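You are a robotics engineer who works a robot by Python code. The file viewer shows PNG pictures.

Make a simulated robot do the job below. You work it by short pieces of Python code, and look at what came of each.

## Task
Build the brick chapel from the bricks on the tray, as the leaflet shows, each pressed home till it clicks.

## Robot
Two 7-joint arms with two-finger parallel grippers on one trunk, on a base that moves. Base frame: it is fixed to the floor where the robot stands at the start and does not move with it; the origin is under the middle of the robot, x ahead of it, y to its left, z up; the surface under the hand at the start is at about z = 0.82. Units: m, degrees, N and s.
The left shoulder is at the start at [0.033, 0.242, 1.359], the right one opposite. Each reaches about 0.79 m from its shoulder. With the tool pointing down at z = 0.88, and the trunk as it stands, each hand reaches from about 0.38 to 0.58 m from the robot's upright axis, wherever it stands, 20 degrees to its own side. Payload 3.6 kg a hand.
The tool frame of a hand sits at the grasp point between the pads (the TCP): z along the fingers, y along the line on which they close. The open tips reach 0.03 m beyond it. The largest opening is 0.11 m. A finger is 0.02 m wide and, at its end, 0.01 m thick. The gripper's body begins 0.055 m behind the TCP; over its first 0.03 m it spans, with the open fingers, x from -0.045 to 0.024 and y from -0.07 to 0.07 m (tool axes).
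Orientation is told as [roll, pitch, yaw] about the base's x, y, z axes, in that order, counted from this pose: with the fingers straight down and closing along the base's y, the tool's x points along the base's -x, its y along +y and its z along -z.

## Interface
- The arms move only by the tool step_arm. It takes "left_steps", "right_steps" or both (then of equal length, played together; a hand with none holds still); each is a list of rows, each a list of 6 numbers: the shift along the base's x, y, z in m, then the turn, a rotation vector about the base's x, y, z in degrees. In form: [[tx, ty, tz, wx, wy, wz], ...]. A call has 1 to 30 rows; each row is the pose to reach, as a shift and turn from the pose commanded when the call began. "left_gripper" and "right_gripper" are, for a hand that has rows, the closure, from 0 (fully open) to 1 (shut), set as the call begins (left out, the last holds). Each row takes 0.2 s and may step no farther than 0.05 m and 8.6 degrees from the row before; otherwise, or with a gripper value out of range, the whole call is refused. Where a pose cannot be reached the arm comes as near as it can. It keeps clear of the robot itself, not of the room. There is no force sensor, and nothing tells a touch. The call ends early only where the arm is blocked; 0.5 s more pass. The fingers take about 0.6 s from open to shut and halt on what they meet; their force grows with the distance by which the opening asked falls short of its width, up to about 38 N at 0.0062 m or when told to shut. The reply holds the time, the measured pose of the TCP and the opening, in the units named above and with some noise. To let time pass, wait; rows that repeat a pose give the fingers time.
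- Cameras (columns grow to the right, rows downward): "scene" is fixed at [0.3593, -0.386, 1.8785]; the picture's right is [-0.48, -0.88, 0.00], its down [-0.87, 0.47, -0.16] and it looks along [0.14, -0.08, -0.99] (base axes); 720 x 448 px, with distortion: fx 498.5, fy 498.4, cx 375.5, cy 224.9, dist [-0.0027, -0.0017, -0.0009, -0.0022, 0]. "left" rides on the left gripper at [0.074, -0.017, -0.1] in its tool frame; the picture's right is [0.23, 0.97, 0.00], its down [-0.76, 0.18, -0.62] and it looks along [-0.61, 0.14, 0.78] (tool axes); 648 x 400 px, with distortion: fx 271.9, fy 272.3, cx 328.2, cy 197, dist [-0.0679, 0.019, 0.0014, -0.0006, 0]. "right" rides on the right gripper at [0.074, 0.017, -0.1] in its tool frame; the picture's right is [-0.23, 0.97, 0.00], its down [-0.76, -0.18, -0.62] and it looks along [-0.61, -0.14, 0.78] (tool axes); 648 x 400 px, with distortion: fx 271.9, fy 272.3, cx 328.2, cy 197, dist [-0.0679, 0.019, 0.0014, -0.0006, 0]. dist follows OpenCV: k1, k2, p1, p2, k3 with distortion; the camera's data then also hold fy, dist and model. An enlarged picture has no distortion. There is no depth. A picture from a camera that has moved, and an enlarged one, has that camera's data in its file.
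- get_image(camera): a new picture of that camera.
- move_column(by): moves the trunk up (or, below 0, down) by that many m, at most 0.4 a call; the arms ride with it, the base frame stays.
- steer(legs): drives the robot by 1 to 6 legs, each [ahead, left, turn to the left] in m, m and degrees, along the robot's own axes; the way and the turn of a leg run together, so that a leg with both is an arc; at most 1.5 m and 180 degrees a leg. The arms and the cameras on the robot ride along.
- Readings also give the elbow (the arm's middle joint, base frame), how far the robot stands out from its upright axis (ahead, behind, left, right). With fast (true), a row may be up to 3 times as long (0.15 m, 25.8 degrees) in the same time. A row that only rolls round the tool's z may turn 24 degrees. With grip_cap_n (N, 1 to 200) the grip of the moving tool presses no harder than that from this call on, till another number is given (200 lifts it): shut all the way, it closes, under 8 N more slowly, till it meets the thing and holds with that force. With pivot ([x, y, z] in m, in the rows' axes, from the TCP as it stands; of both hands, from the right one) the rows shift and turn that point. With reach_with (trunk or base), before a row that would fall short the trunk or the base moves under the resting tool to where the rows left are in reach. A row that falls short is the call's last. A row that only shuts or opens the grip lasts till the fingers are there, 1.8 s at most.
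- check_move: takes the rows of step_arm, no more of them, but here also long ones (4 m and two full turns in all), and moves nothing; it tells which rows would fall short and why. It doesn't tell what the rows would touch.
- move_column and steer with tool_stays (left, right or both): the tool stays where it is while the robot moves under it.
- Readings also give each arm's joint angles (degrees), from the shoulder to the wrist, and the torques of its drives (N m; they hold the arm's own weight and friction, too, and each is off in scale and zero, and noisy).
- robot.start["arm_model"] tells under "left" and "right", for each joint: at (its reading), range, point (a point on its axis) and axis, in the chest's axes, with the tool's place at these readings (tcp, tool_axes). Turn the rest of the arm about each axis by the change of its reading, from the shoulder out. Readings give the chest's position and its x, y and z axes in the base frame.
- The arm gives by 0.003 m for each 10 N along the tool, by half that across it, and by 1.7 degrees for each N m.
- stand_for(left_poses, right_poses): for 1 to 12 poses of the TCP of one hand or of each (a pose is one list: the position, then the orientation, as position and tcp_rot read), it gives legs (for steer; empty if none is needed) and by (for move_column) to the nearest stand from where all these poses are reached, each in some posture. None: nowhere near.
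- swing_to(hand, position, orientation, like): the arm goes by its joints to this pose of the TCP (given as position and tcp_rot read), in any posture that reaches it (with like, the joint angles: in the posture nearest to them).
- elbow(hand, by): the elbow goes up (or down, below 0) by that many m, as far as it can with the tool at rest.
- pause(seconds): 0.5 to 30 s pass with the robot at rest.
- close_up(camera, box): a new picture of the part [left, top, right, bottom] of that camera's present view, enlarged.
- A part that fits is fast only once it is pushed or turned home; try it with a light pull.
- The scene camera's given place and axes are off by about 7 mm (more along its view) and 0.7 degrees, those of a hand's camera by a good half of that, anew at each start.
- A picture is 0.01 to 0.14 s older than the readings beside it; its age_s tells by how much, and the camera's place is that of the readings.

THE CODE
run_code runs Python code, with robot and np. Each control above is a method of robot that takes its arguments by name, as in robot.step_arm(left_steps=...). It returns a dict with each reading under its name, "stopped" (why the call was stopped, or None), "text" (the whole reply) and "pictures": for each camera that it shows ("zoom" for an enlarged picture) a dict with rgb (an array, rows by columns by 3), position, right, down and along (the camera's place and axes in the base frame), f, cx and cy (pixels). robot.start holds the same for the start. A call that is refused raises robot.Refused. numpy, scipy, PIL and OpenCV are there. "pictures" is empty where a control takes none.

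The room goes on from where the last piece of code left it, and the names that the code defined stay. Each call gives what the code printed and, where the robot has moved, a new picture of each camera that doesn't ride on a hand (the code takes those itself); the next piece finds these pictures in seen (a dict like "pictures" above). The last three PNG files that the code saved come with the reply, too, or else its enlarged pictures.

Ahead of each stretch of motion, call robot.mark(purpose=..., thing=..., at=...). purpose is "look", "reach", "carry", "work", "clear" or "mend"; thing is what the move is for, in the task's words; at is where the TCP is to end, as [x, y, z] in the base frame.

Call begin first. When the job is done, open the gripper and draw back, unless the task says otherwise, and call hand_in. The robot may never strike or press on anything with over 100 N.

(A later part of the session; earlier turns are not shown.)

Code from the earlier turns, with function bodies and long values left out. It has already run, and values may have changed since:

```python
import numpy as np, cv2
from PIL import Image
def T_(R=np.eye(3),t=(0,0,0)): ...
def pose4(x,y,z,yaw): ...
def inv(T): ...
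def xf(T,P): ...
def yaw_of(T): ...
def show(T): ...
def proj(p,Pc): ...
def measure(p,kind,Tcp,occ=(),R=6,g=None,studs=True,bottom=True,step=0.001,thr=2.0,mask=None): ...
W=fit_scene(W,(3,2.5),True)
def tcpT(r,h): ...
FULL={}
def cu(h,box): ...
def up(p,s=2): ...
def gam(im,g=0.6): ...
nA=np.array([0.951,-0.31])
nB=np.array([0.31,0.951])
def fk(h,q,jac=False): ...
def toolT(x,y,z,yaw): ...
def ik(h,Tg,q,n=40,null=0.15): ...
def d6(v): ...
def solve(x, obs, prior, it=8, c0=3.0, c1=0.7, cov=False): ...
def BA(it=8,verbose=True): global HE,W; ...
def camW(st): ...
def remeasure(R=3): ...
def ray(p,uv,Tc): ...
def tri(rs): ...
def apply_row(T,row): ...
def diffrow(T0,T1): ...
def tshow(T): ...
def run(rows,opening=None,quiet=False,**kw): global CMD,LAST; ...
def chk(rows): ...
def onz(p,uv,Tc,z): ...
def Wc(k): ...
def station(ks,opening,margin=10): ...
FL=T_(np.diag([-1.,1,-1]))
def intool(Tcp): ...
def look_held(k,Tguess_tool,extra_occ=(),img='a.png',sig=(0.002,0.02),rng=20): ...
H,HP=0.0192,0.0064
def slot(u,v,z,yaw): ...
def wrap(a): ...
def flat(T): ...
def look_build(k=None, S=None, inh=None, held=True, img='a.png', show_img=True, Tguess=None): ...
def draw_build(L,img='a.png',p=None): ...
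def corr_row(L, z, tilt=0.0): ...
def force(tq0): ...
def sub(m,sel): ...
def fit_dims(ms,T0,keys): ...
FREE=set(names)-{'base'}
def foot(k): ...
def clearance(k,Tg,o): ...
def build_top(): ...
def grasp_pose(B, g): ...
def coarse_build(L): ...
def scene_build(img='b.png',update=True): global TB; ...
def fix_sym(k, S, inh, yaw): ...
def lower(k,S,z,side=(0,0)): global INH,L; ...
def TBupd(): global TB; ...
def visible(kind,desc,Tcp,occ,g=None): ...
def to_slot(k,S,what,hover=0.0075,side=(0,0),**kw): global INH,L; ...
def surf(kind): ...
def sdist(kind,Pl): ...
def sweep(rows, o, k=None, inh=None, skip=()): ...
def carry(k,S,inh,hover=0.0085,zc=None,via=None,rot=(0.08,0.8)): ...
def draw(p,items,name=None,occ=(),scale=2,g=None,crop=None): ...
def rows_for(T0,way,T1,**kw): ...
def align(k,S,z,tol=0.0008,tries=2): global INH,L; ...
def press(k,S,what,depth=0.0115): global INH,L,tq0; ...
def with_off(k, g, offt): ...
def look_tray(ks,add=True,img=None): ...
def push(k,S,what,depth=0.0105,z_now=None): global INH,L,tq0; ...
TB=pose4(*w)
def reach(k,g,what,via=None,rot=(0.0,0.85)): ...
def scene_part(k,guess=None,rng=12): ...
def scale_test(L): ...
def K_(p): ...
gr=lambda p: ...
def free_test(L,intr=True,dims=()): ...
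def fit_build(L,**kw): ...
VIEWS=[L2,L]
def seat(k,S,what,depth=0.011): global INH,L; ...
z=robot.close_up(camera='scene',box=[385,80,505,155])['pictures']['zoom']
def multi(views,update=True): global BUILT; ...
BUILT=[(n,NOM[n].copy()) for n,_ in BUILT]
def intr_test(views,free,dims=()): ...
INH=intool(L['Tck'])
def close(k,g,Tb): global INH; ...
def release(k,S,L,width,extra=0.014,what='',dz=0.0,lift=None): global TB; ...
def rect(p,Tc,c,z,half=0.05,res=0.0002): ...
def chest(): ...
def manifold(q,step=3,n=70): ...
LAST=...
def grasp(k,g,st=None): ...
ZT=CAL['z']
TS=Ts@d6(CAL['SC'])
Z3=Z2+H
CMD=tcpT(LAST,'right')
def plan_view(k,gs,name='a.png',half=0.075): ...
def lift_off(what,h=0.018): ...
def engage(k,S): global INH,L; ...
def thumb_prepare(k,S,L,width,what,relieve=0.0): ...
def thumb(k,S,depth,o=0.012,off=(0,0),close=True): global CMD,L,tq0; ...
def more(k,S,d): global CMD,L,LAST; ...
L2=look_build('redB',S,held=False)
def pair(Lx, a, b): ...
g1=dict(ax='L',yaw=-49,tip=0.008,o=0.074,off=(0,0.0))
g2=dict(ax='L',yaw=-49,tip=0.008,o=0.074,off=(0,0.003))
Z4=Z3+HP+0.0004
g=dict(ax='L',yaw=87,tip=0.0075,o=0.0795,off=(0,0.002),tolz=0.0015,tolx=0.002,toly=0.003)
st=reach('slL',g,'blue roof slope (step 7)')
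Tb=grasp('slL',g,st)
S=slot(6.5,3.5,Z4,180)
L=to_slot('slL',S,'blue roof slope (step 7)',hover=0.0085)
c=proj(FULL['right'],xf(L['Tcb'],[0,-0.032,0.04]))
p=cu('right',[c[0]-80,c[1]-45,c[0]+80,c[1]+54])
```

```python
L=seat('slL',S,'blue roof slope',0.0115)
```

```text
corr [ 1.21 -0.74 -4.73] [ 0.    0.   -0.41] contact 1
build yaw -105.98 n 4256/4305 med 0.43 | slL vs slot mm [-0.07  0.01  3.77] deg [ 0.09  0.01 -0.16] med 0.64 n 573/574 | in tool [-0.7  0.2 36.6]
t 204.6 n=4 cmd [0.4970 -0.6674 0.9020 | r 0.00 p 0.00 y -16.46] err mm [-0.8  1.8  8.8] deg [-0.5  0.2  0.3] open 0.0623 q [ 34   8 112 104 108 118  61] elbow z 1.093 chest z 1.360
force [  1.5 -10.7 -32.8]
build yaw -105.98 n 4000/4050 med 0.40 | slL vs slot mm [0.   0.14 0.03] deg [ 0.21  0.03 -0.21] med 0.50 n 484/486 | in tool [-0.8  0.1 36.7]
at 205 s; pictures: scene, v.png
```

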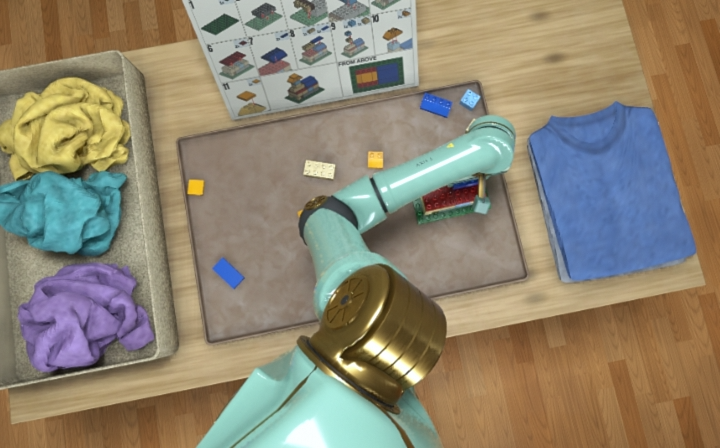

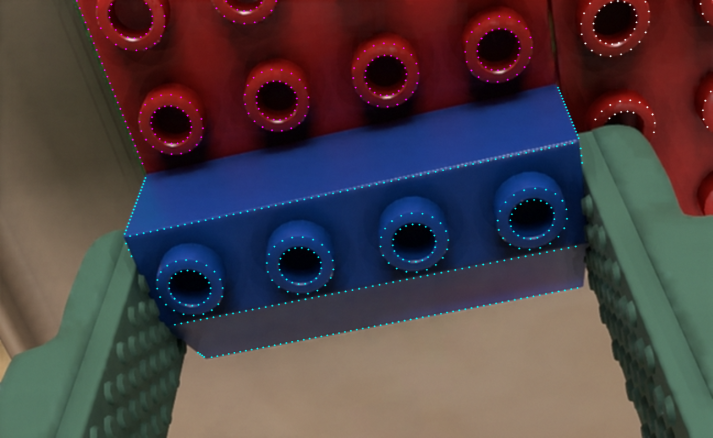

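```python
for n,T in BUILT:
    if n=='redB': T[2,3]=Z3+0.0003
L2=release('slL',S,L,0.0635,0.014,'blue roof slope (step 7)')
g=dict(ax='L',yaw=-49,tip=0.0088,o=0.074,off=(0,-0.001),tolz=0.002,tolx=0.003,toly=0.003)
st=reach('slR',g,'second blue roof slope (step 7)')
print(show(FL@intool(st['T']['slR']))); Image.fromarray(gam(cu('right',[170,40,530,262])['rgb'],0.7)).save('a.png')
```

```text
build yaw -106.06 n 5805/5845 med 0.40 | slL vs slot mm [-0.05  0.18  0.05] deg [ 0.19 -0.09 -0.2 ] med 0.39 n 567/567 | in tool [-1.1  1.1 66.4]
clearance {'rim(outer)': 8.8, 'lbR': 14.9, 'tan22': 36.3}
sweep [(7.3, 'slR'), (8.9, 'slR')]
t 208.9 n=9 cmd [0.6771 -0.7030 0.8849 | r 0.00 p 0.00 y -48.75] err mm [-0.5  2.3 -2. ] deg [-0.   0.4  0.1] open 0.0742 q [ 41  24 100  61 108  97 131] elbow z 1.143 chest z 1.359
slR med 0.45 found 0.99 off expected mm [ 0.9 -0.6 -0.6] yaw -0.11
[0.0020 -0.0015 -0.0589 | r -0.25 p 0.22 y -90.05]
at 209 s; pictures: scene, v.png, a.png
```

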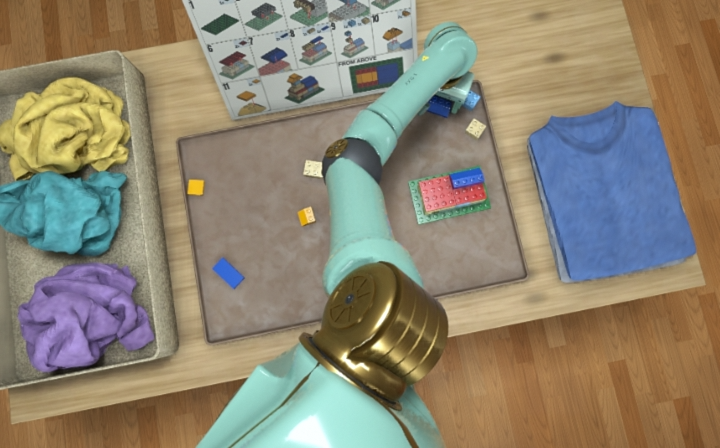

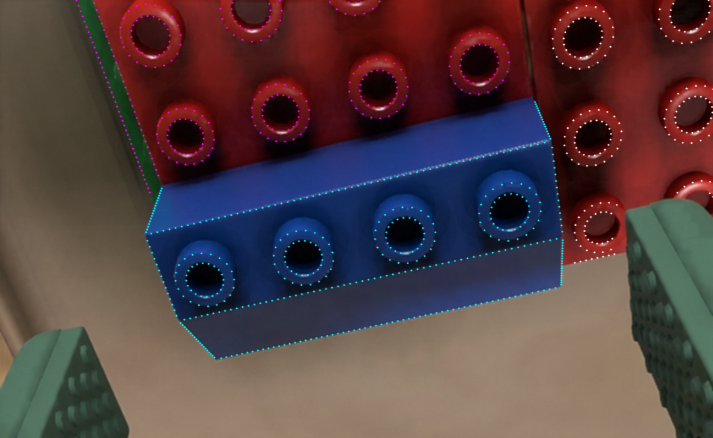

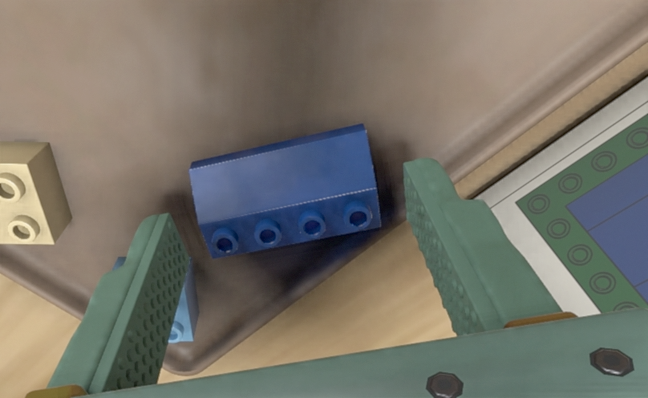

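```python
_=scene_build(None)
Tb=grasp('slR',g,st); close('slR',g,Tb)
S=slot(6.5,1.5,Z4,0); print('tool yaw',yaw_of(TB@S@inv(INH)@FL)); OFF=np.array([0.0008,-0.001,0.0005])
L=to_slot('slR',S,'second blue roof slope (step 7)',hover=0.008,side=(0,-0.003))
```

```text
scene: plate [0.4896 -0.6310 0.8246 | r 0.00 p 0.00 y -106.07] med [np.float64(0.6), np.float64(0.12), np.float64(0.12), np.float64(0.11), np.float64(0.11), np.float64(0.31), np.float64(0.45), np.float64(0.24)]
go [ -0.5  -1.7 -20.1] [-0.    0.   -0.05]
slR med 0.46 found 1.00 off expected mm [-0.3 -0.6 -0.2] yaw -0.11
before closing [0.0006 0.0018 -0.0376 | r -0.11 p 0.11 y -90.12] tips above bottom 7.6
t 211.1 n=1 cmd [0.6765 -0.7047 0.8649 | r 0.00 p 0.00 y -48.80] err mm [ 0.1  0.1 -3.9] deg [-0.   0.5  0. ] open 0.0623 q [ 39  25 101  56 110  92 135] elbow z 1.139 chest z 1.359
held slR shift [0 2] med 0.28 found 1.00 [0.0006 0.0000 -0.0372 | r -0.47 p 0.09 y -90.11]
tips above bottom 7.2
tool yaw -15.961234301318832
sweep (np.float64(2.5), 'slL', np.float64(8.8), 11)
t 213.7 n=11 cmd [0.4624 -0.6572 0.9222 | r 0.00 p 0.00 y -15.96] err mm [-0.5  2.1 -1.5] deg [-0.4  0.1  0.2] open 0.0623 q [ 34   6 116 111 107 122  53] elbow z 1.091 chest z 1.359
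build yaw -105.98 n 3940/3999 med 0.52 | slR vs slot mm [-0.49 -4.19  8.75] deg [0.27 0.02 0.22] med 0.44 n 507/510 | in tool [-0.4  0.1 36.8]
at 214 s; pictures: scene, v.png
```

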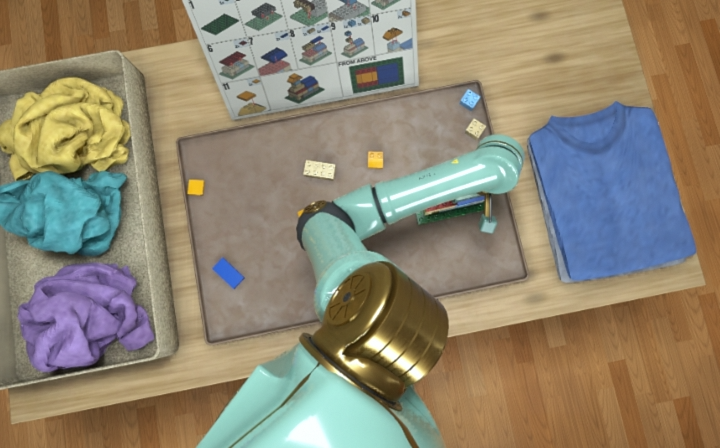

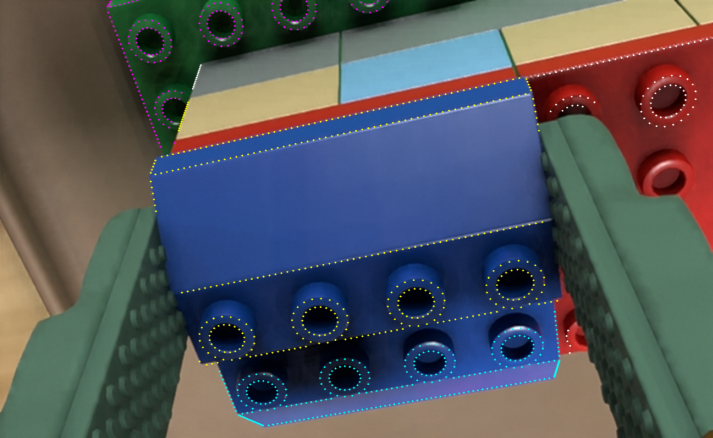

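```python
_measure=measure
def measure(p,kind,*a,**kw):
    m=_measure(p,kind,*a,**kw)
    if m and kind=='base': m['c']=1.8
    return m
_fit_build2=fit_build
def fit_build(L,**kw):
    _fit_build2(L,**kw); obs=L['obs']; k=L['k']
    nb=sum(len(o[0]['uv']) for o in obs if o[0]['name']!=k); nt=sum(o[0]['ntot'] for o in obs if o[0]['name']!=k)
    md=np.average([o[0]['med'] for o in obs],weights=[len(o[0]['uv']) for o in obs])
    L['good']=md<0.8 and nb>0.85*nt and (not k or obs[-1][0]['med']<0.95)
fit_build(L); INH=intool(L['Tck'])
L=seat('slR',S,'second blue roof slope',0.0115)
```

```text
build yaw -105.98 n 3941/4000 med 0.52 | slR vs slot mm [-0.48 -4.25  8.67] deg [-0.05 -0.    0.21] med 0.31 n 507/509 | in tool [-0.4  0.1 36.8]
corr [ 3.76 -1.53 -2.94] [0. 0. 0.] contact 0
build yaw -106.09 n 4021/4076 med 0.57 | slR vs slot mm [-0.68 -0.65  5.52] deg [ 0.23 -0.06  0.22] med 0.52 n 509/509 | in tool [-0.4  0.1 36.8]
corr [ 0.24 -0.73 -2.78] [0. 0. 0.] contact 1
build yaw -106.03 n 3670/3719 med 0.56 | slR vs slot mm [-0.09 -0.14  3.34] deg [0.19 0.1  0.09] med 0.54 n 509/509 | in tool [-0.4  0.1 36.8]
t 216.2 n=4 cmd [0.4664 -0.6595 0.9019 | r 0.00 p 0.00 y -15.96] err mm [-1.1  2.8 11.2] deg [-0.3 -0.1  0.2] open 0.0623 q [ 34   6 116 108 109 120  56] elbow z 1.087 chest z 1.359
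force [ -1.4  -6.6 -33.8]
build yaw -105.97 n 3505/3550 med 0.53 | slR vs slot mm [-0.07 -0.22  0.36] deg [0.32 0.06 0.  ] med 0.18 n 364/365 | in tool [-0.3  0.2 36.4]
at 216 s; pictures: scene, v.png
```

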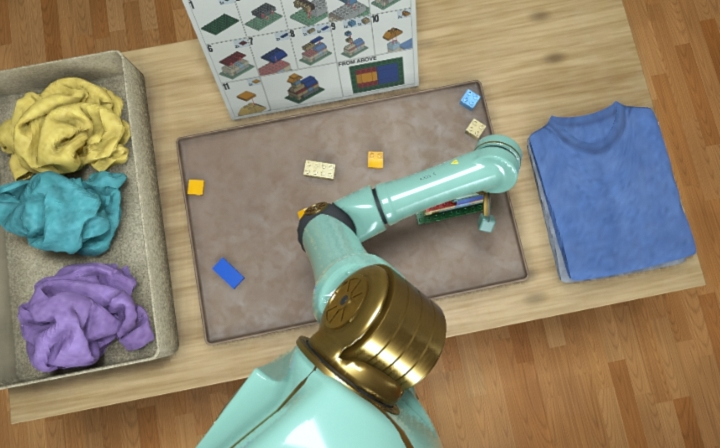

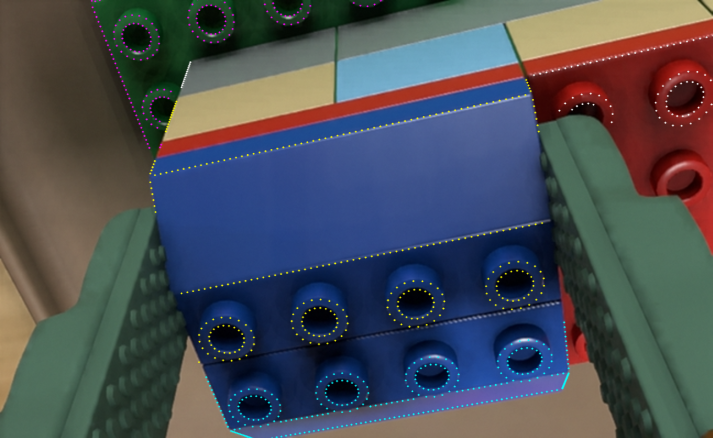

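```python
L2=release('slR',S,L,0.0635,0.014,'second blue roof slope (step 7)')
g=dict(ax='S',yaw=53,tip=0.008,o=0.048,tolz=0.0015,tolx=0.004,toly=0.003)
st=reach('tanC',g,'tan 2x4 brick (step 8)')
_=scene_build(None)
Tb=grasp('tanC',g,st); close('tanC',g,Tb)
S=fix_sym('tanC',slot(2.5,2.5,Z3+HP+0.0002,0),INH,74); OFF=np.array([0.001,-0.001,0.0005])
L=to_slot('tanC',S,'tan 2x4 brick (step 8)',hover=0.008,side=(-0.003,0))
```

```text
build yaw -105.95 n 5117/5173 med 0.43 | slR vs slot mm [-0.14  0.01  0.37] deg [0.14 0.22 0.05] med 0.40 n 441/444 | in tool [-0.5  2.1 64.7]
clearance {'osL': 47.8, 'osR': 89.6, 'rim(outer)': 99.2}
sweep [(10.6, 'tanC'), (13.4, 'slR')]
t 221.4 n=14 cmd [0.6692 -0.4120 0.8849 | r 0.00 p 0.00 y 52.75] err mm [-1.9  0.6 -2.5] deg [-0.5 -0.2 -0.1] open 0.0486 q [ 66 -21 115  99 102  74  41] elbow z 1.215 chest z 1.359
tanC med 0.47 found 0.99 off expected mm [-0.9  0.3  0.2] yaw -0.18
scene: plate [0.4893 -0.6308 0.8246 | r 0.00 p 0.00 y -105.99] med [np.float64(0.6), np.float64(0.14), np.float64(0.17), np.float64(0.07), np.float64(0.15), np.float64(0.3), np.float64(0.33), np.float64(0.53)]
go [  0.1  -0.5 -20.2] [0.   0.   0.09]
tanC med 0.43 found 0.99 off expected mm [ 1.2 -1.6 -0.7] yaw -0.12
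before closing [0.0003 -0.0001 -0.0384 | r -0.41 p -0.06 y -179.90] tips above bottom 8.4
t 223.6 n=1 cmd [0.6693 -0.4125 0.8647 | r 0.00 p 0.00 y 52.84] err mm [-2.6 -0.9 -2.3] deg [-0.5 -0.3  0.1] open 0.0304 q [ 64 -20 115  95 104  72  42] elbow z 1.205 chest z 1.359
held tanC shift [1 1] med 0.32 found 0.99 [0.0003 0.0002 -0.0377 | r -0.57 p -0.06 y 179.60]
tips above bottom 7.7
sweep (np.float64(3.5), 'slL', np.float64(13.8), 12)
t 226.8 n=12 cmd [0.4996 -0.5984 0.9224 | r 0.00 p 0.00 y 74.41] err mm [-1.5 -0.7 -2.6] deg [-0.2 -0.2 -0. ] open 0.0304 q [ 59   6 127 117 105  97 -37] elbow z 1.173 chest z 1.359
build yaw -105.78 n 1867/1869 med 0.48 | tanC vs slot mm [-1.42  0.89  7.18] deg [-0.2  -0.19 -0.12] med 0.42 n 474/484 | in tool [-0.2  0.1 37.6]
at 227 s; pictures: scene, v.png
```

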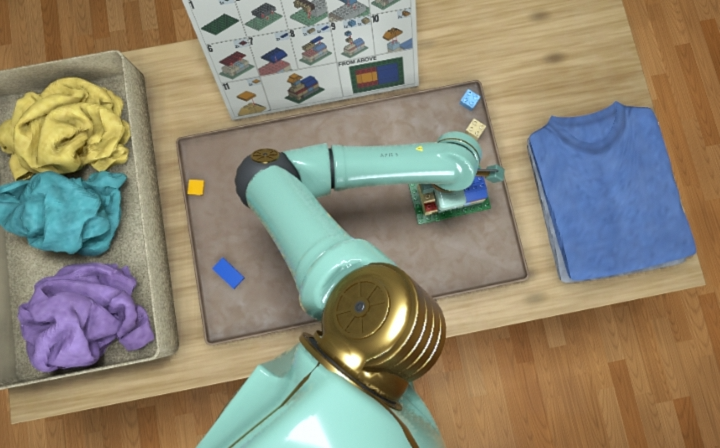

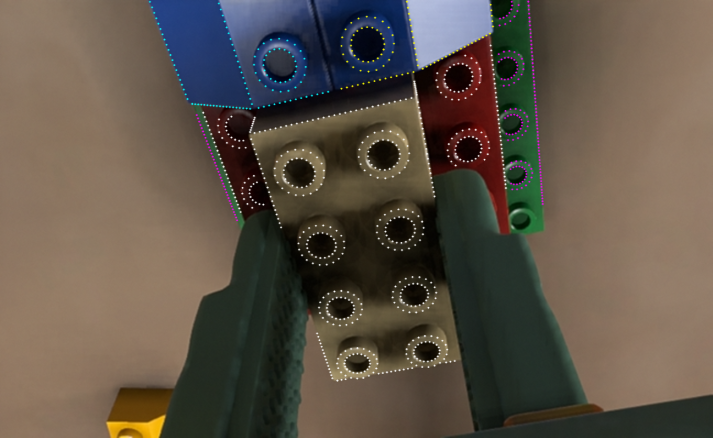

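```python
L=seat('tanC',S,'tan 2x4 brick',0.012)
```

```text
corr [-1.34 -1.32 -1.44] [0. 0. 0.] contact 0
build yaw -105.85 n 1789/1791 med 0.51 | tanC vs slot mm [-1.   -0.46  5.78] deg [-0.43 -0.17 -0.16] med 0.44 n 495/504 | in tool [-0.3  0.2 37.7]
corr [ 0.08 -1.28 -3.04] [0. 0. 0.] contact 1
build yaw -105.60 n 1668/1670 med 0.51 | tanC vs slot mm [0.35 0.08 3.82] deg [-0.36 -0.24 -0.32] med 0.42 n 487/493 | in tool [-0.2  0.2 37.6]
t 228.9 n=4 cmd [0.4984 -0.6010 0.9025 | r 0.00 p 0.00 y 74.41] err mm [-1.5  0.6 10.4] deg [-0.6 -0.6 -0.1] open 0.0304 q [ 57   6 127 115 107  97 -36] elbow z 1.167 chest z 1.361
force [ -3.7  -3.5 -38.3]
build yaw -105.64 n 1637/1642 med 0.56 | tanC vs slot mm [ 0.49 -0.08  0.36] deg [-0.28 -0.18 -0.26] med 0.48 n 410/417 | in tool [-0.1  0.3 37.4]
at 229 s; pictures: scene, v.png
```

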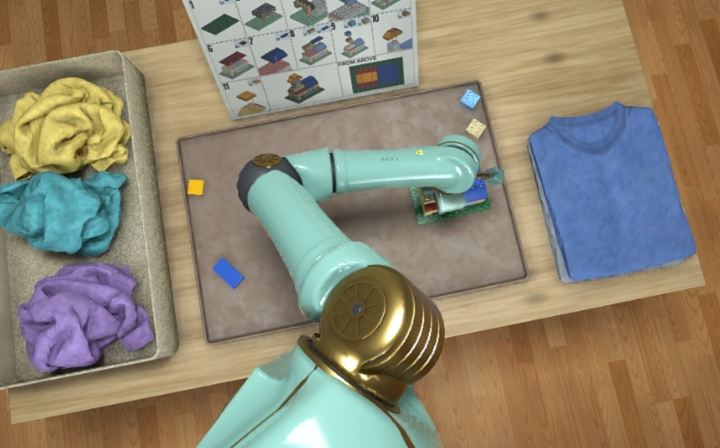

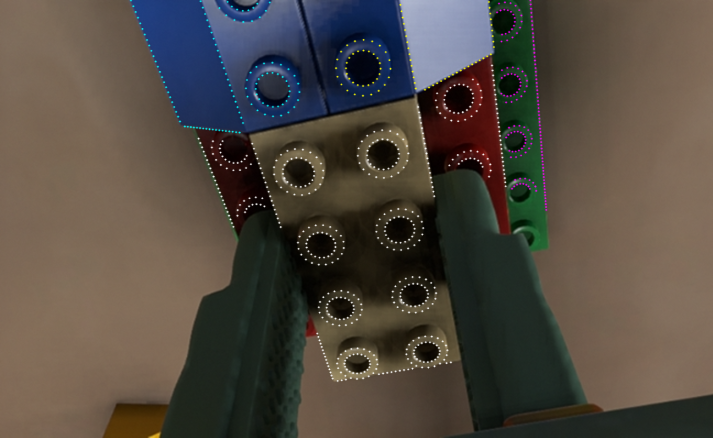

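```python
L2=release('tanC',S,L,0.0315,0.014,'tan 2x4 brick (step 8)',lift=0.05)
g=dict(ax='S',yaw=19,tip=0.0012,o=0.048,tolz=0.0008,tolx=0.004,toly=0.002)
Tg=grasp_pose(pose4(*W['btile']),g); Tg[2,3]=0.875
print(chk(rows_for(CMD,[[0.58,-0.45,0.97],Tg[:3,3]+[0,0,0.04]],Tg)))
Ci=inv(chest()); qa=np.array(LAST['right_joint angles']); print(qa,tshow(CMD))
CANDS=[]
for tgt,yw,qi in (([0.567,-0.145,0.94],19.4,[0,-10,-15,105,115,140,150]),([0.57,-0.19,0.94],28,[-2,-5,-12,112,120,145,135]),([0.57,-0.24,0.95],38,[-3,3,-8,120,118,153,112]),([0.60,-0.28,0.95],42,[0,2,3,112,120,148,105]),([0.62,-0.33,0.95],48,[0,3,15,110,125,145,95]),([0.62,-0.40,0.96],52,[0,3,28,110,125,145,80])):
    qb,e,m,el=ik('right',Ci@toolT(*tgt,yw),qi,25,null=0)
    Ts_=[chest()@fk('right',qa+(qb-qa)*t)[0] for t in np.linspace(0,1,21)]; pth=np.array([T[:3,3] for T in Ts_]); d=np.array(tgt)-pth[0]; d/=np.linalg.norm(d)
    print(tgt,qb.round(),round(m),'z',pth[::4,2].round(3),'max a %.3f'%(pth[:,:2]@nA).max(),'dev %.3f'%np.linalg.norm(np.cross(pth-pth[0],d),axis=1).max(),'tilt %.0f'%max(np.degrees(np.arccos(min(1,-T[2,2]))) for T in Ts_)); CANDS.append((tgt,yw,qb))
```

```text
build yaw -105.64 n 3019/3020 med 0.40 | tanC vs slot mm [ 0.72 -0.12  1.06] deg [-0.09 -0.02 -0.14] med 0.38 n 556/556 | in tool [ 0.6 -0.2 87.3]
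CHECK: right hand would fall short: row 8, 9, 10, 11, 12, 13, 14, 15, 16 (row 8: joint 2, 3 at its end (1 is at the shoulder); short by 0.042 m and 5.0 degrees; another posture of the arm reaches the last pose; with reach_with the robot looks for a place from which the rows are in reach)
False
[ 63.3   7.8 122.9 123.6  97.8 102.3 -42.5] [0.4984 -0.6010 0.9645 | r 0.00 p 0.00 y 74.41]
[0.567, -0.145, 0.94] [  4.  -7. -16. 108. 115. 145. 142.] 16 z [0.964 1.053 1.109 1.092 1.017 0.94 ] max a 0.891 dev 0.294 tilt 31
[0.57, -0.19, 0.94] [  1.  -1. -14. 114. 119. 148. 130.] 16 z [0.964 1.059 1.124 1.111 1.029 0.94 ] max a 0.890 dev 0.297 tilt 35
[0.57, -0.24, 0.95] [ -3.   3.  -8. 121. 118. 153. 112.] 11 z [0.964 1.061 1.13  1.121 1.041 0.95 ] max a 0.876 dev 0.284 tilt 36
[0.6, -0.28, 0.95] [ -2.   4.   1. 119. 121. 153. 101.] 11 z [0.964 1.053 1.119 1.115 1.042 0.95 ] max a 0.875 dev 0.270 tilt 34
[0.62, -0.33, 0.95] [ -2.   7.  10. 118. 125. 152.  89.] 12 z [0.964 1.047 1.111 1.111 1.043 0.95 ] max a 0.872 dev 0.258 tilt 34
[0.62, -0.4, 0.96] [ -5.   8.  22. 120. 125. 156.  71.] 8 z [0.964 1.038 1.098 1.102 1.045 0.96 ] max a 0.851 dev 0.230 tilt 32
at 231 s; pictures: scene, v.png
```

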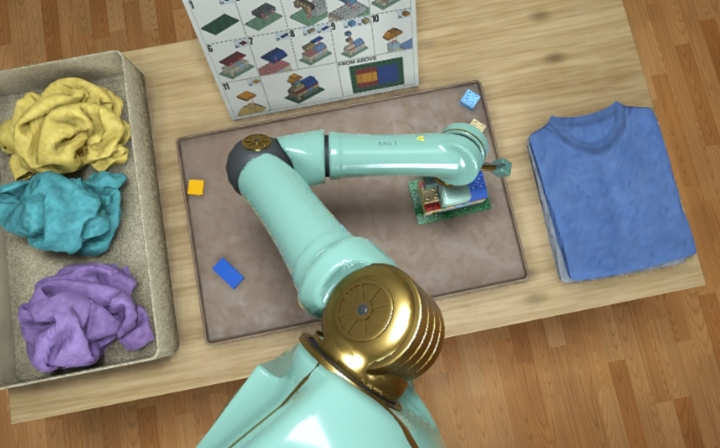

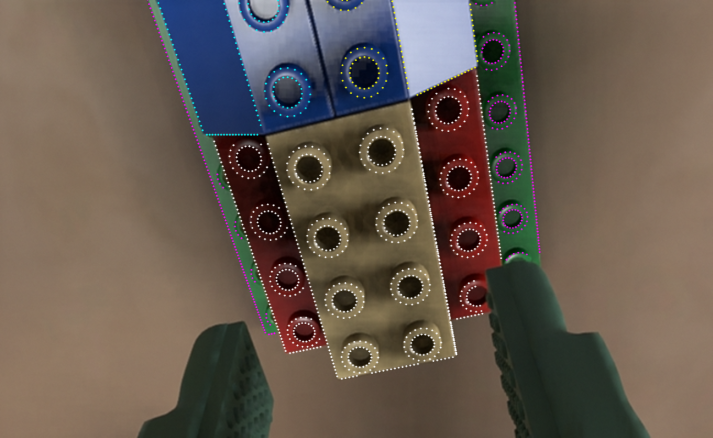

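```python
robot.mark(purpose='reach',thing='blue 2x4 tile (step 8)',at=[float(W['btile'][0]),float(W['btile'][1]),0.856])
r=robot.elbow(hand='right',by=-0.2); LAST=r; print(r['stopped'],r['t'],r['right_elbow'],r['right_joint angles'])
def swing(cands):
    global LAST,CMD
    Ci=inv(chest()); qa=np.array(LAST['right_joint angles']); z0=CMD[2,3]
    for tgt,yw,qb in cands:
        pth=np.array([(chest()@fk('right',qa+(qb-qa)*t)[0])[:3,3] for t in np.linspace(0,1,21)]); d=np.array(tgt)-pth[0]; d/=np.linalg.norm(d)
        dev=np.linalg.norm(np.cross(pth-pth[0],d),axis=1).max(); print(tgt,'min z first half %.3f'%pth[:10,2].min(),'dev %.3f'%dev)
        if pth[:10,2].min()<z0-0.012 or pth[:,2].min()<0.93: continue
        try: r=robot.swing_to(hand='right',position=tgt,orientation=[0,0,float(yw)],like=[float(v) for v in qb])
        except robot.Refused as ex: print('refused'); continue
        LAST=r; CMD=toolT(*tgt,yw); print(r['stopped'],r['t'],r['right_position'],r['right_tcp_rot'],r['right_joint angles']); return True
    return False
if swing(CANDS):
    OFF=np.zeros(3); Tg=grasp_pose(pose4(*W['btile']),g); Tg[2,3]=ZT+HP+0.008+0.03
    rows=rows_for(CMD,[Tg[:3,3]+[0,0,0.03]],Tg,rot=(0,0.8)); print(sweep(rows,g['o']))
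    if chk(rows):
        run(rows,opening=g['o']); st=look_tray(['btile'],img=True); _=scene_build(None); print(show(FL@intool(st['T']['btile'])))
```

```text
None 232.7 [0.3986, -0.3439, 1.0544] [15.4, -7.0, 89.6, 123.3, 99.2, 154.6, -30.9]
[0.567, -0.145, 0.94] min z first half 0.964 dev 0.133
refused
[0.57, -0.19, 0.94] min z first half 0.964 dev 0.137
refused
[0.57, -0.24, 0.95] min z first half 0.964 dev 0.130
None 235.8 [0.5701, -0.2398, 0.9498] [-0.3, -0.1, 37.9] [-3.6, 1.1, -6.9, 120.6, 116.0, 152.8, 110.3]
(np.float64(8.3), 'btile', np.float64(7.8), 7)
t 238.2 n=7 cmd [0.5658 -0.1421 0.8690 | r 0.00 p 0.00 y 19.42] err mm [-0.7  0.3  0.7] deg [-0.1  0.1  0.1] open 0.0482 q [  4  -3 -19  96 136 121 163] elbow z 1.051 chest z 1.360
btile med 0.28 found 1.00 off expected mm [-0.1  0.2  1. ] yaw -0.08
scene: plate [0.4891 -0.6304 0.8246 | r 0.00 p 0.00 y -105.79] med [np.float64(0.58), np.float64(0.09), np.float64(0.16), np.float64(0.16), np.float64(0.24), np.float64(0.3), np.float64(0.27), np.float64(0.62), np.float64(0.48)]
[-0.0015 -0.0010 -0.0451 | r 0.14 p -0.80 y 179.78]
at 238 s; pictures: scene, v.png
```

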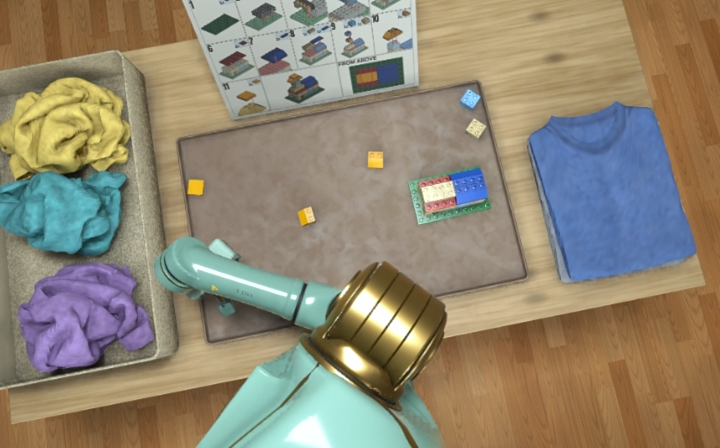

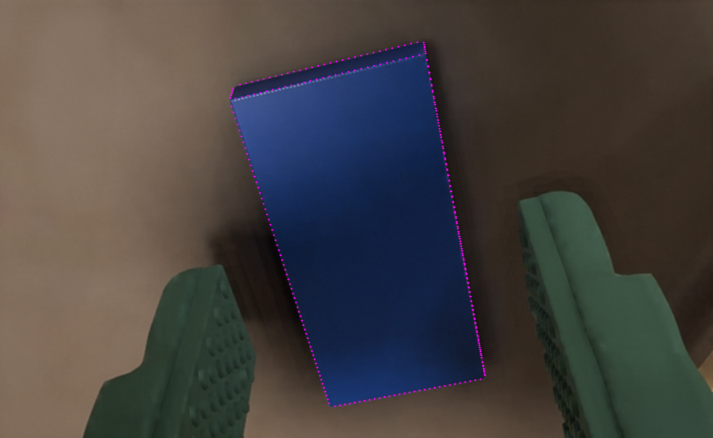

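```python
Tb=grasp('btile',g,st); close('btile',g,Tb)
Z5=Z4+H+0.0001
S=fix_sym('btile',slot(6.5,2.5,Z5,0),INH,74); OFF=np.array([0.0005,0.0005,-0.0005])
L=to_slot('btile',S,'blue 2x4 tile (step 8)',hover=0.008)
```

```text
go [ -1.1  -1.4 -13.9] [ 0.    0.   -0.22]
btile med 0.25 found 1.00 off expected mm [-0.6 -0.4  0.3] yaw -0.15
before closing [-0.0002 0.0008 -0.0306 | r 0.18 p -0.81 y -179.72] tips above bottom 0.6
t 240.1 n=1 cmd [0.5647 -0.1435 0.8551 | r 0.00 p 0.00 y 19.20] err mm [0.2 1.  1. ] deg [ 0.  -0.1 -0.1] open 0.0308 q [  3  -4 -18  93 137 117 165] elbow z 1.049 chest z 1.359
held btile shift [1 0] med 0.14 found 1.00 [-0.0000 0.0001 -0.0309 | r 0.49 p -0.72 y -179.82]
tips above bottom 0.9
sweep (np.float64(3.5), 'slR', np.float64(18.8), 17)
t 243.8 n=17 cmd [0.4811 -0.6612 0.9342 | r 0.00 p 0.00 y 74.03] err mm [-1.4 -0.9 -0.4] deg [ 0.1 -0.   0.1] open 0.0308 q [-22   5  70 110 156 133  21] elbow z 1.075 chest z 1.360
build yaw -105.89 n 1465/1471 med 0.44 | btile vs slot mm [ 0.95 -0.09  8.84] deg [-0.03 -0.1  -0.27] med 0.69 n 223/224 | in tool [ 0.3  0.3 30.6]
at 244 s; pictures: scene, v.png
```

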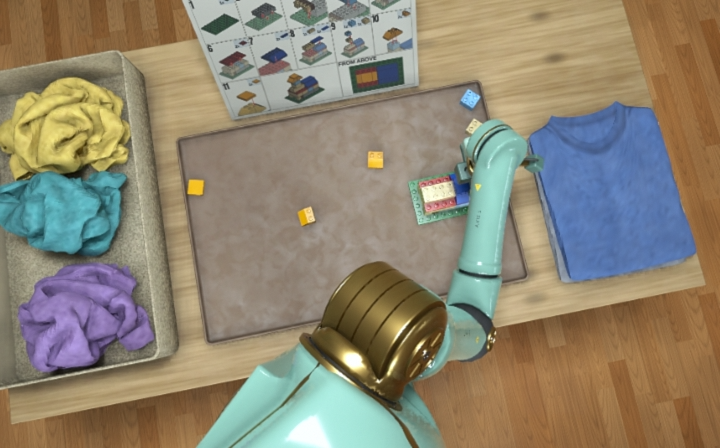

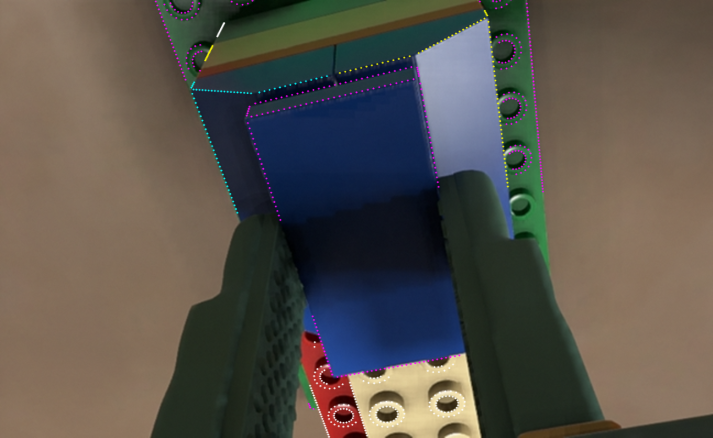

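```python
L=seat('btile',S,'blue 2x4 tile',0.011)
```

```text
corr [ 0.25  0.71 -6.1 ] [0. 0. 0.] contact 1
build yaw -105.84 n 1453/1468 med 0.40 | btile vs slot mm [-0.6   0.71  3.59] deg [-0.11 -0.09 -0.03] med 0.49 n 222/223 | in tool [-0.1 -0.  31.4]
corr [-1.13 -0.68  0.6 ] [0. 0. 0.] contact 2
build yaw -105.77 n 1391/1405 med 0.43 | btile vs slot mm [ 0.19 -0.11  3.21] deg [-0.1  -0.07 -0.28] med 0.61 n 222/223 | in tool [ 0.   0.1 31.2]
t 246.5 n=4 cmd [0.4802 -0.6611 0.9148 | r 0.00 p 0.00 y 74.03] err mm [ 1.  -1.3 10.3] deg [-0.4 -0.2  0.1] open 0.0308 q [-14   3  76 109 146 135  11] elbow z 1.058 chest z 1.360
force [  2.8   0.8 -27.4]
build yaw -105.80 n 1380/1389 med 0.44 | btile vs slot mm [ 0.36 -0.18  0.16] deg [-0.05 -0.06 -0.17] med 0.52 n 179/180 | in tool [ 0.2  0.2 30.7]
at 246 s; pictures: scene, v.png
```

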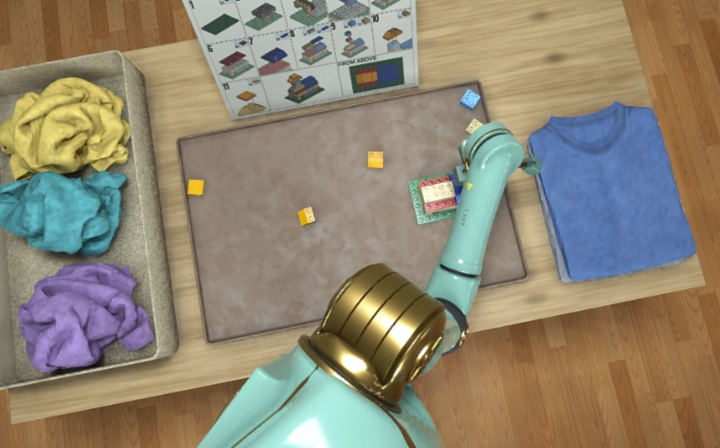

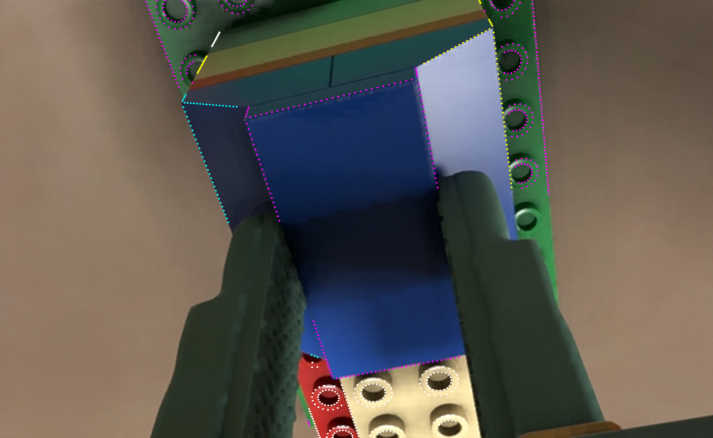

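```python
L2=release('btile',S,L,0.0315,0.014,'blue 2x4 tile (step 8)')
gA=dict(ax='Q',yaw=27,tip=0.009,o=0.043); gB=dict(ax='Q',yaw=117,tip=0.009,o=0.043)
def plan_view2(k,gs,p,half=0.05):
    w=Wc(k); res=half/200; im=rect(p,TS,w[:2],ZT+0.009,half,res).copy()
    px_=lambda X:np.c_[(half-(X[:,:2]-w[:2])@nB)/res,(half-(X[:,:2]-w[:2])@nA)/res]
    for g_,col in zip(gs,((255,255,0),(0,255,255))):
        Tg=grasp_pose(pose4(*w),g_)
        for s in (-1,1):
            q=xf(Tg,[(x,s*y,0.03) for x,y in ((-0.01,g_['o']/2),(0.01,g_['o']/2),(0.01,g_['o']/2+0.0105),(-0.01,g_['o']/2+0.0105))]); cv2.polylines(im,[px_(q).astype(np.int32)],True,col,1)
    return gam(im,0.8)
Image.fromarray(np.hstack([plan_view2('tan22',[gA,gB],z),plan_view2('lbR',[gA,gB],z)])).save('a.png')
```

```text
build yaw -105.72 n 2401/2408 med 0.38 | btile vs slot mm [-0.07 -0.17 -0.25] deg [-0.07 -0.04 -0.03] med 0.35 n 276/276 | in tool [-0.   1.2 55.3]
at 249 s; pictures: scene, v.png, a.png
```

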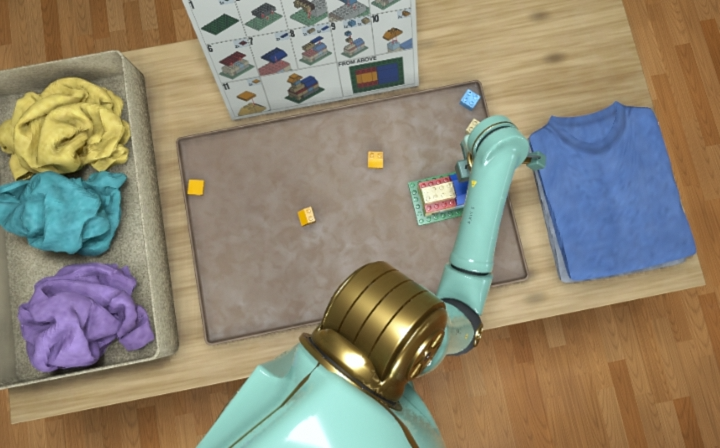

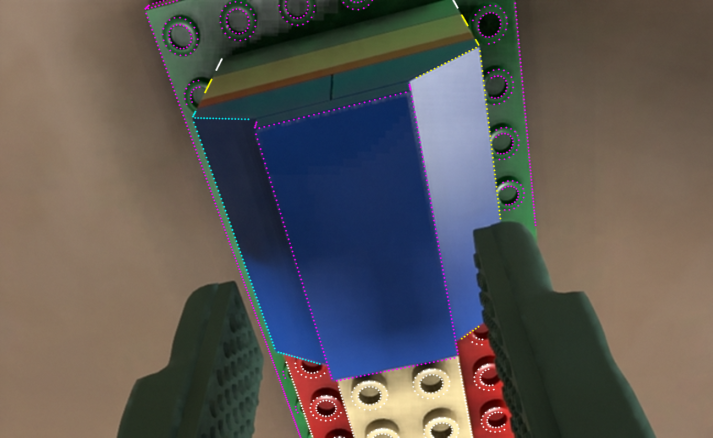

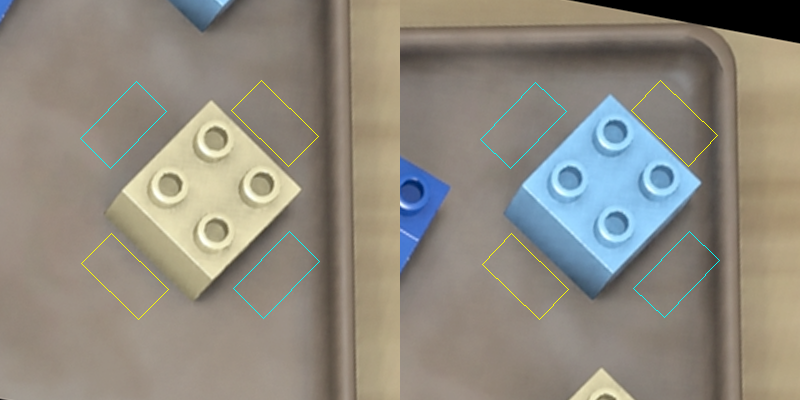

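```python
g=with_off('tan22',dict(ax='Q',yaw=27,tip=0.0088,o=0.044,tolz=0.0018,tolx=0.003,toly=0.003),0.002)
st=reach('tan22',g,'tan 2x2 brick (step 9)')
_=scene_build(None)
Tb=grasp('tan22',g,st); close('tan22',g,Tb)
ZA=dict(BUILT)['tanC'][2,3]+H+0.0002
S=fix_sym('tan22',slot(2.5,2.5,ZA,0),INH,74); OFF=np.array([0.0005,0.0,-0.0005])
L=to_slot('tan22',S,'tan 2x2 brick (step 9)',hover=0.008)
```

```text
clearance {'rim(outer)': 9.0, 'lbR': 16.2, 'base': 68.9}
sweep [(9.1, 'tan22'), (10.1, 'tan22')]
t 251.2 n=10 cmd [0.5913 -0.7503 0.8849 | r 0.00 p 0.00 y 27.47] err mm [-1.3 -0.3 -1. ] deg [ 0.  -0.3 -0.1] open 0.0436 q [ 13  23  87  69 133 114  53] elbow z 1.088 chest z 1.359
tan22 med 0.58 found 0.99 off expected mm [0.7 0.6 0.5] yaw -0.17
scene: plate [0.4878 -0.6299 0.8246 | r 0.00 p 0.00 y -105.59] med [np.float64(0.53), np.float64(0.2), np.float64(0.24), np.float64(1.29), np.float64(0.96), np.float64(2.29), np.float64(1.3), np.float64(0.1)]
go [ -1.4  -1.1 -21.8] [ 0.    0.   -0.18]
tan22 med 0.50 found 1.00 off expected mm [-0.6  0.4  0.4] yaw -0.34
before closing [-0.0018 0.0013 -0.0383 | r 0.04 p -0.72 y 179.58] tips above bottom 8.3
t 253.3 n=1 cmd [0.5899 -0.7513 0.8632 | r 0.00 p 0.00 y 27.29] err mm [-1.2 -0.1  0.2] deg [-0.3 -0.   0. ] open 0.0305 q [ 14  24  89  64 135 106  56] elbow z 1.089 chest z 1.359
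held tan22 shift [1 4] med 0.54 found 0.99 [-0.0016 0.0000 -0.0376 | r 0.09 p -0.83 y 179.68]
tips above bottom 7.6
sweep (np.float64(3.9), 'tanC', np.float64(13.8), 12)
t 255.9 n=12 cmd [0.4973 -0.5981 0.9408 | r 0.00 p 0.00 y 74.73] err mm [ 0.1  1.7 -0.8] deg [-0.2  0.1 -0.1] open 0.0305 q [-15  -2  67 120 139 143  14] elbow z 1.057 chest z 1.358
build yaw -105.52 n 1893/1895 med 0.50 | tan22 vs slot mm [-0.81  0.26  7.92] deg [-0.52 -0.16 -0.17] med 0.46 n 332/339 | in tool [ 1.8  0.2 37.3]
at 256 s; pictures: scene, v.png
```

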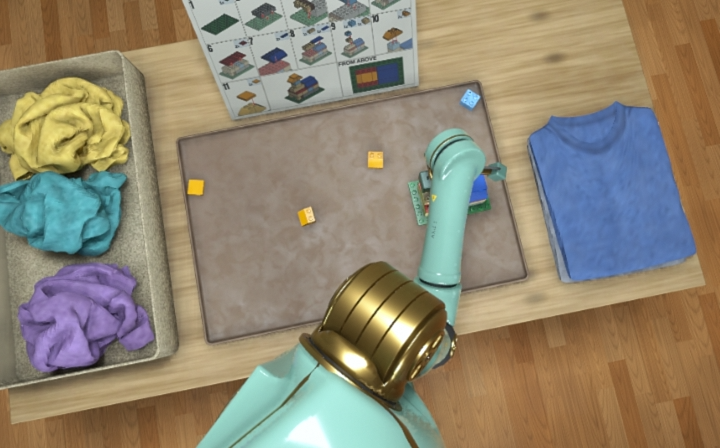

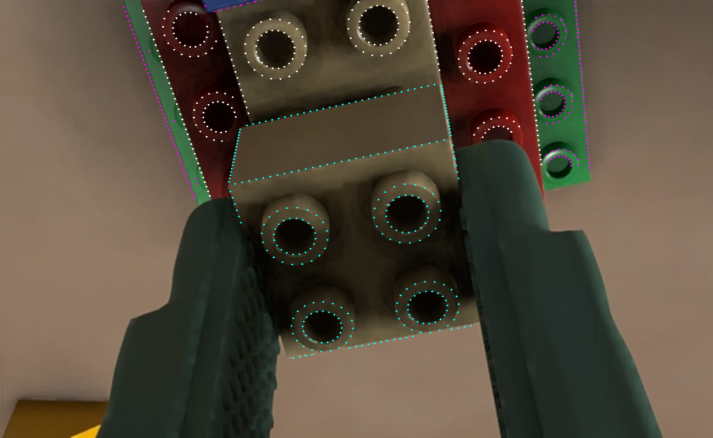

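```python
L=seat('tan22',S,'tan 2x2 brick',0.0095)
```

```text
corr [-0.56 -0.9  -5.18] [0. 0. 0.] contact 1
build yaw -105.53 n 1782/1783 med 0.50 | tan22 vs slot mm [1.03 0.27 4.06] deg [-0.4  -0.34 -0.2 ] med 0.55 n 331/339 | in tool [ 1.8  0.1 37.3]
t 257.7 n=4 cmd [0.4967 -0.5990 0.9224 | r 0.00 p 0.00 y 74.73] err mm [ 0.3 -0.  13.3] deg [-0.1 -0.2 -0.1] open 0.0305 q [-13  -3  68 119 140 141  14] elbow z 1.053 chest z 1.359
force [  3.6  -2.6 -33.2]
build yaw -105.55 n 1755/1758 med 0.50 | tan22 vs slot mm [1.26 0.16 3.74] deg [-0.5  -0.02 -0.12] med 0.41 n 334/339 | in tool [ 1.9  0.3 37.1]
at 258 s; pictures: scene, v.png
```

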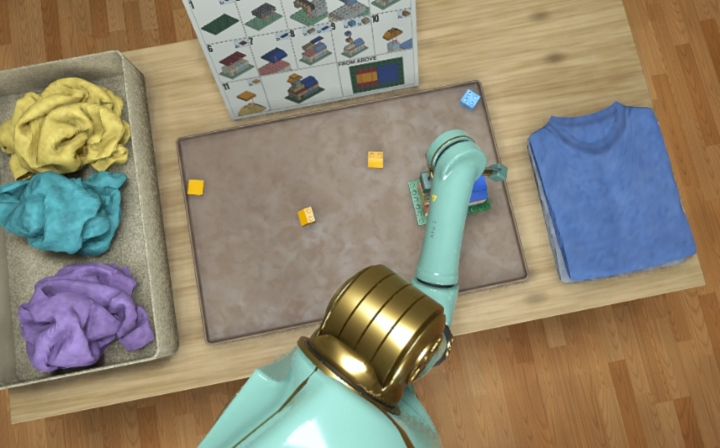

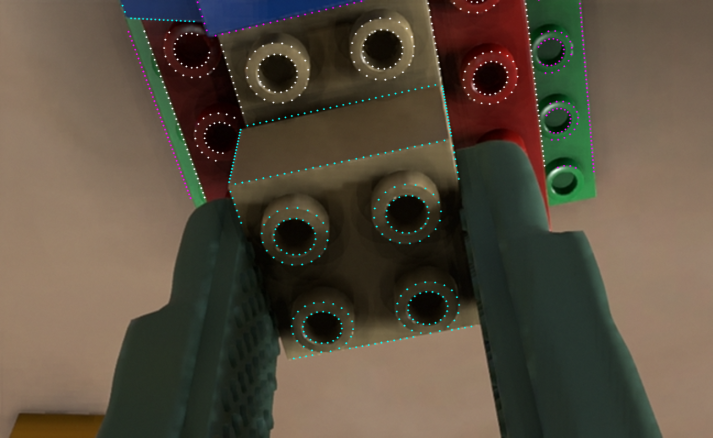

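```python
robot.mark(purpose='mend',thing='tan 2x2 brick, standing on the studs',at=[float(v) for v in tcpT(LAST,'right')[:3,3]])
row=corr_row(L,L['e'][2]); print(row*1000)
run([[0,0,0.010,0,0,0],np.r_[row[:2]*0.5,0.0128,0,0,0],np.r_[row[:2],0.013,0,0,0]]); TBupd(); L=look_build('tan22',S,INH); INH=intool(L['Tck'])
```

```text
[  0.0823   1.0717   0.       0.       0.     124.7734]
t 258.5 n=3 cmd [0.4968 -0.5979 0.9354 | r 0.00 p 0.00 y 74.73] err mm [-0.1 -1.   0.4] deg [-0.2 -0.1 -0.1] open 0.0305 q [-14  -3  68 120 139 142  13] elbow z 1.053 chest z 1.359
build yaw -105.53 n 1781/1784 med 0.48 | tan22 vs slot mm [ 1.12 -0.05  3.49] deg [-0.52 -0.04 -0.07] med 0.30 n 333/339 | in tool [ 1.8  0.2 37.3]
at 259 s; pictures: scene, v.png
```

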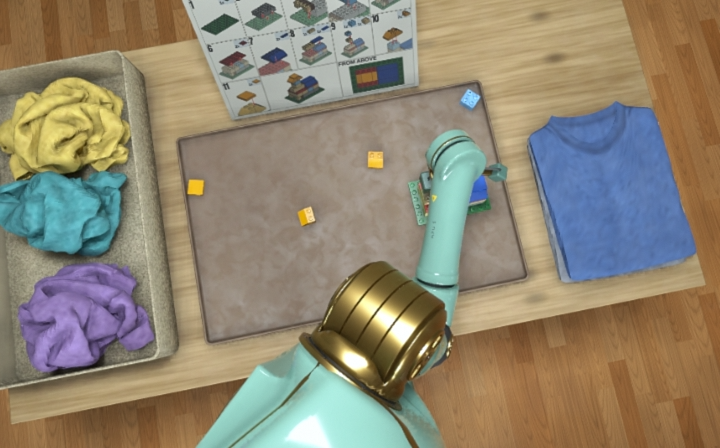

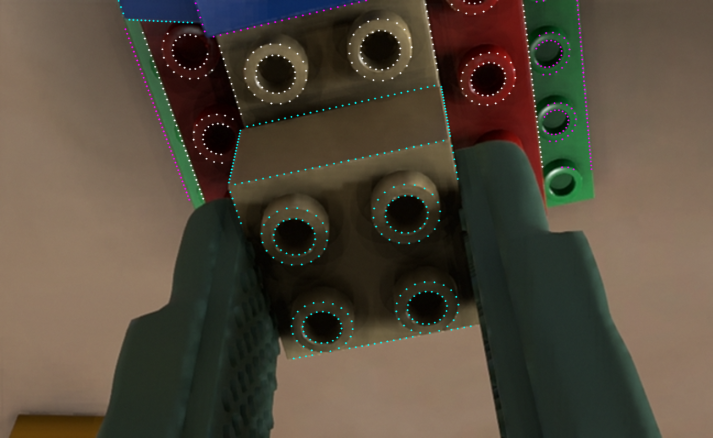

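```python
row=corr_row(L,L['e'][2]); row[3:]=0
run([np.r_[row[:2]*0.3,0.0015,0,0,0],np.r_[row[:2]*1.1,0.001,0,0,0],np.r_[row[:2]*1.1,-0.0015,0,0,0]]); TBupd(); L=look_build('tan22',S,INH); INH=intool(L['Tck'])
```

```text
t 259.4 n=3 cmd [0.4971 -0.5969 0.9339 | r 0.00 p 0.00 y 74.73] err mm [-0.1  0.1 -0.3] deg [-0.2 -0.1 -0.1] open 0.0305 q [-14  -3  68 120 139 141  14] elbow z 1.055 chest z 1.360
build yaw -105.39 n 1790/1792 med 0.50 | tan22 vs slot mm [0.22 0.07 2.63] deg [-0.6  -0.12 -0.22] med 0.30 n 334/339 | in tool [ 1.8  0.2 37.2]
at 259 s; pictures: scene, v.png
```

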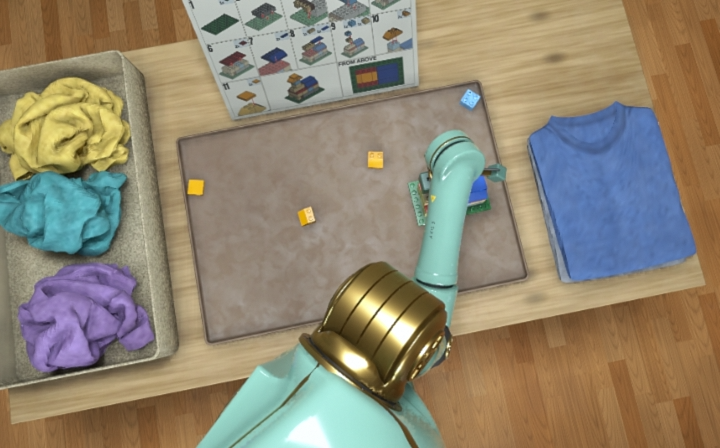

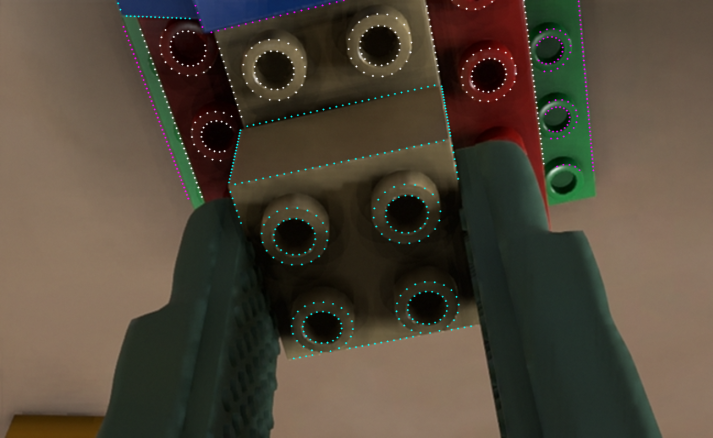

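```python
L=push('tan22',S,'tan 2x2 brick',0.008,0.003)
```

```text
t 260.5 n=4 cmd [0.4971 -0.5969 0.9229 | r 0.00 p 0.00 y 74.73] err mm [-1.6  1.   9.3] deg [-0.9 -0.1 -0.1] open 0.0305 q [-13  -4  68 119 139 140  14] elbow z 1.052 chest z 1.361
force [  3.1   0.8 -24.2]
build yaw -105.39 n 1770/1770 med 0.50 | tan22 vs slot mm [ 0.11  0.07 -0.17] deg [-0.42 -0.02 -0.26] med 0.33 n 294/296 | in tool [ 1.7  0.2 37. ]
at 260 s; pictures: scene, v.png
```

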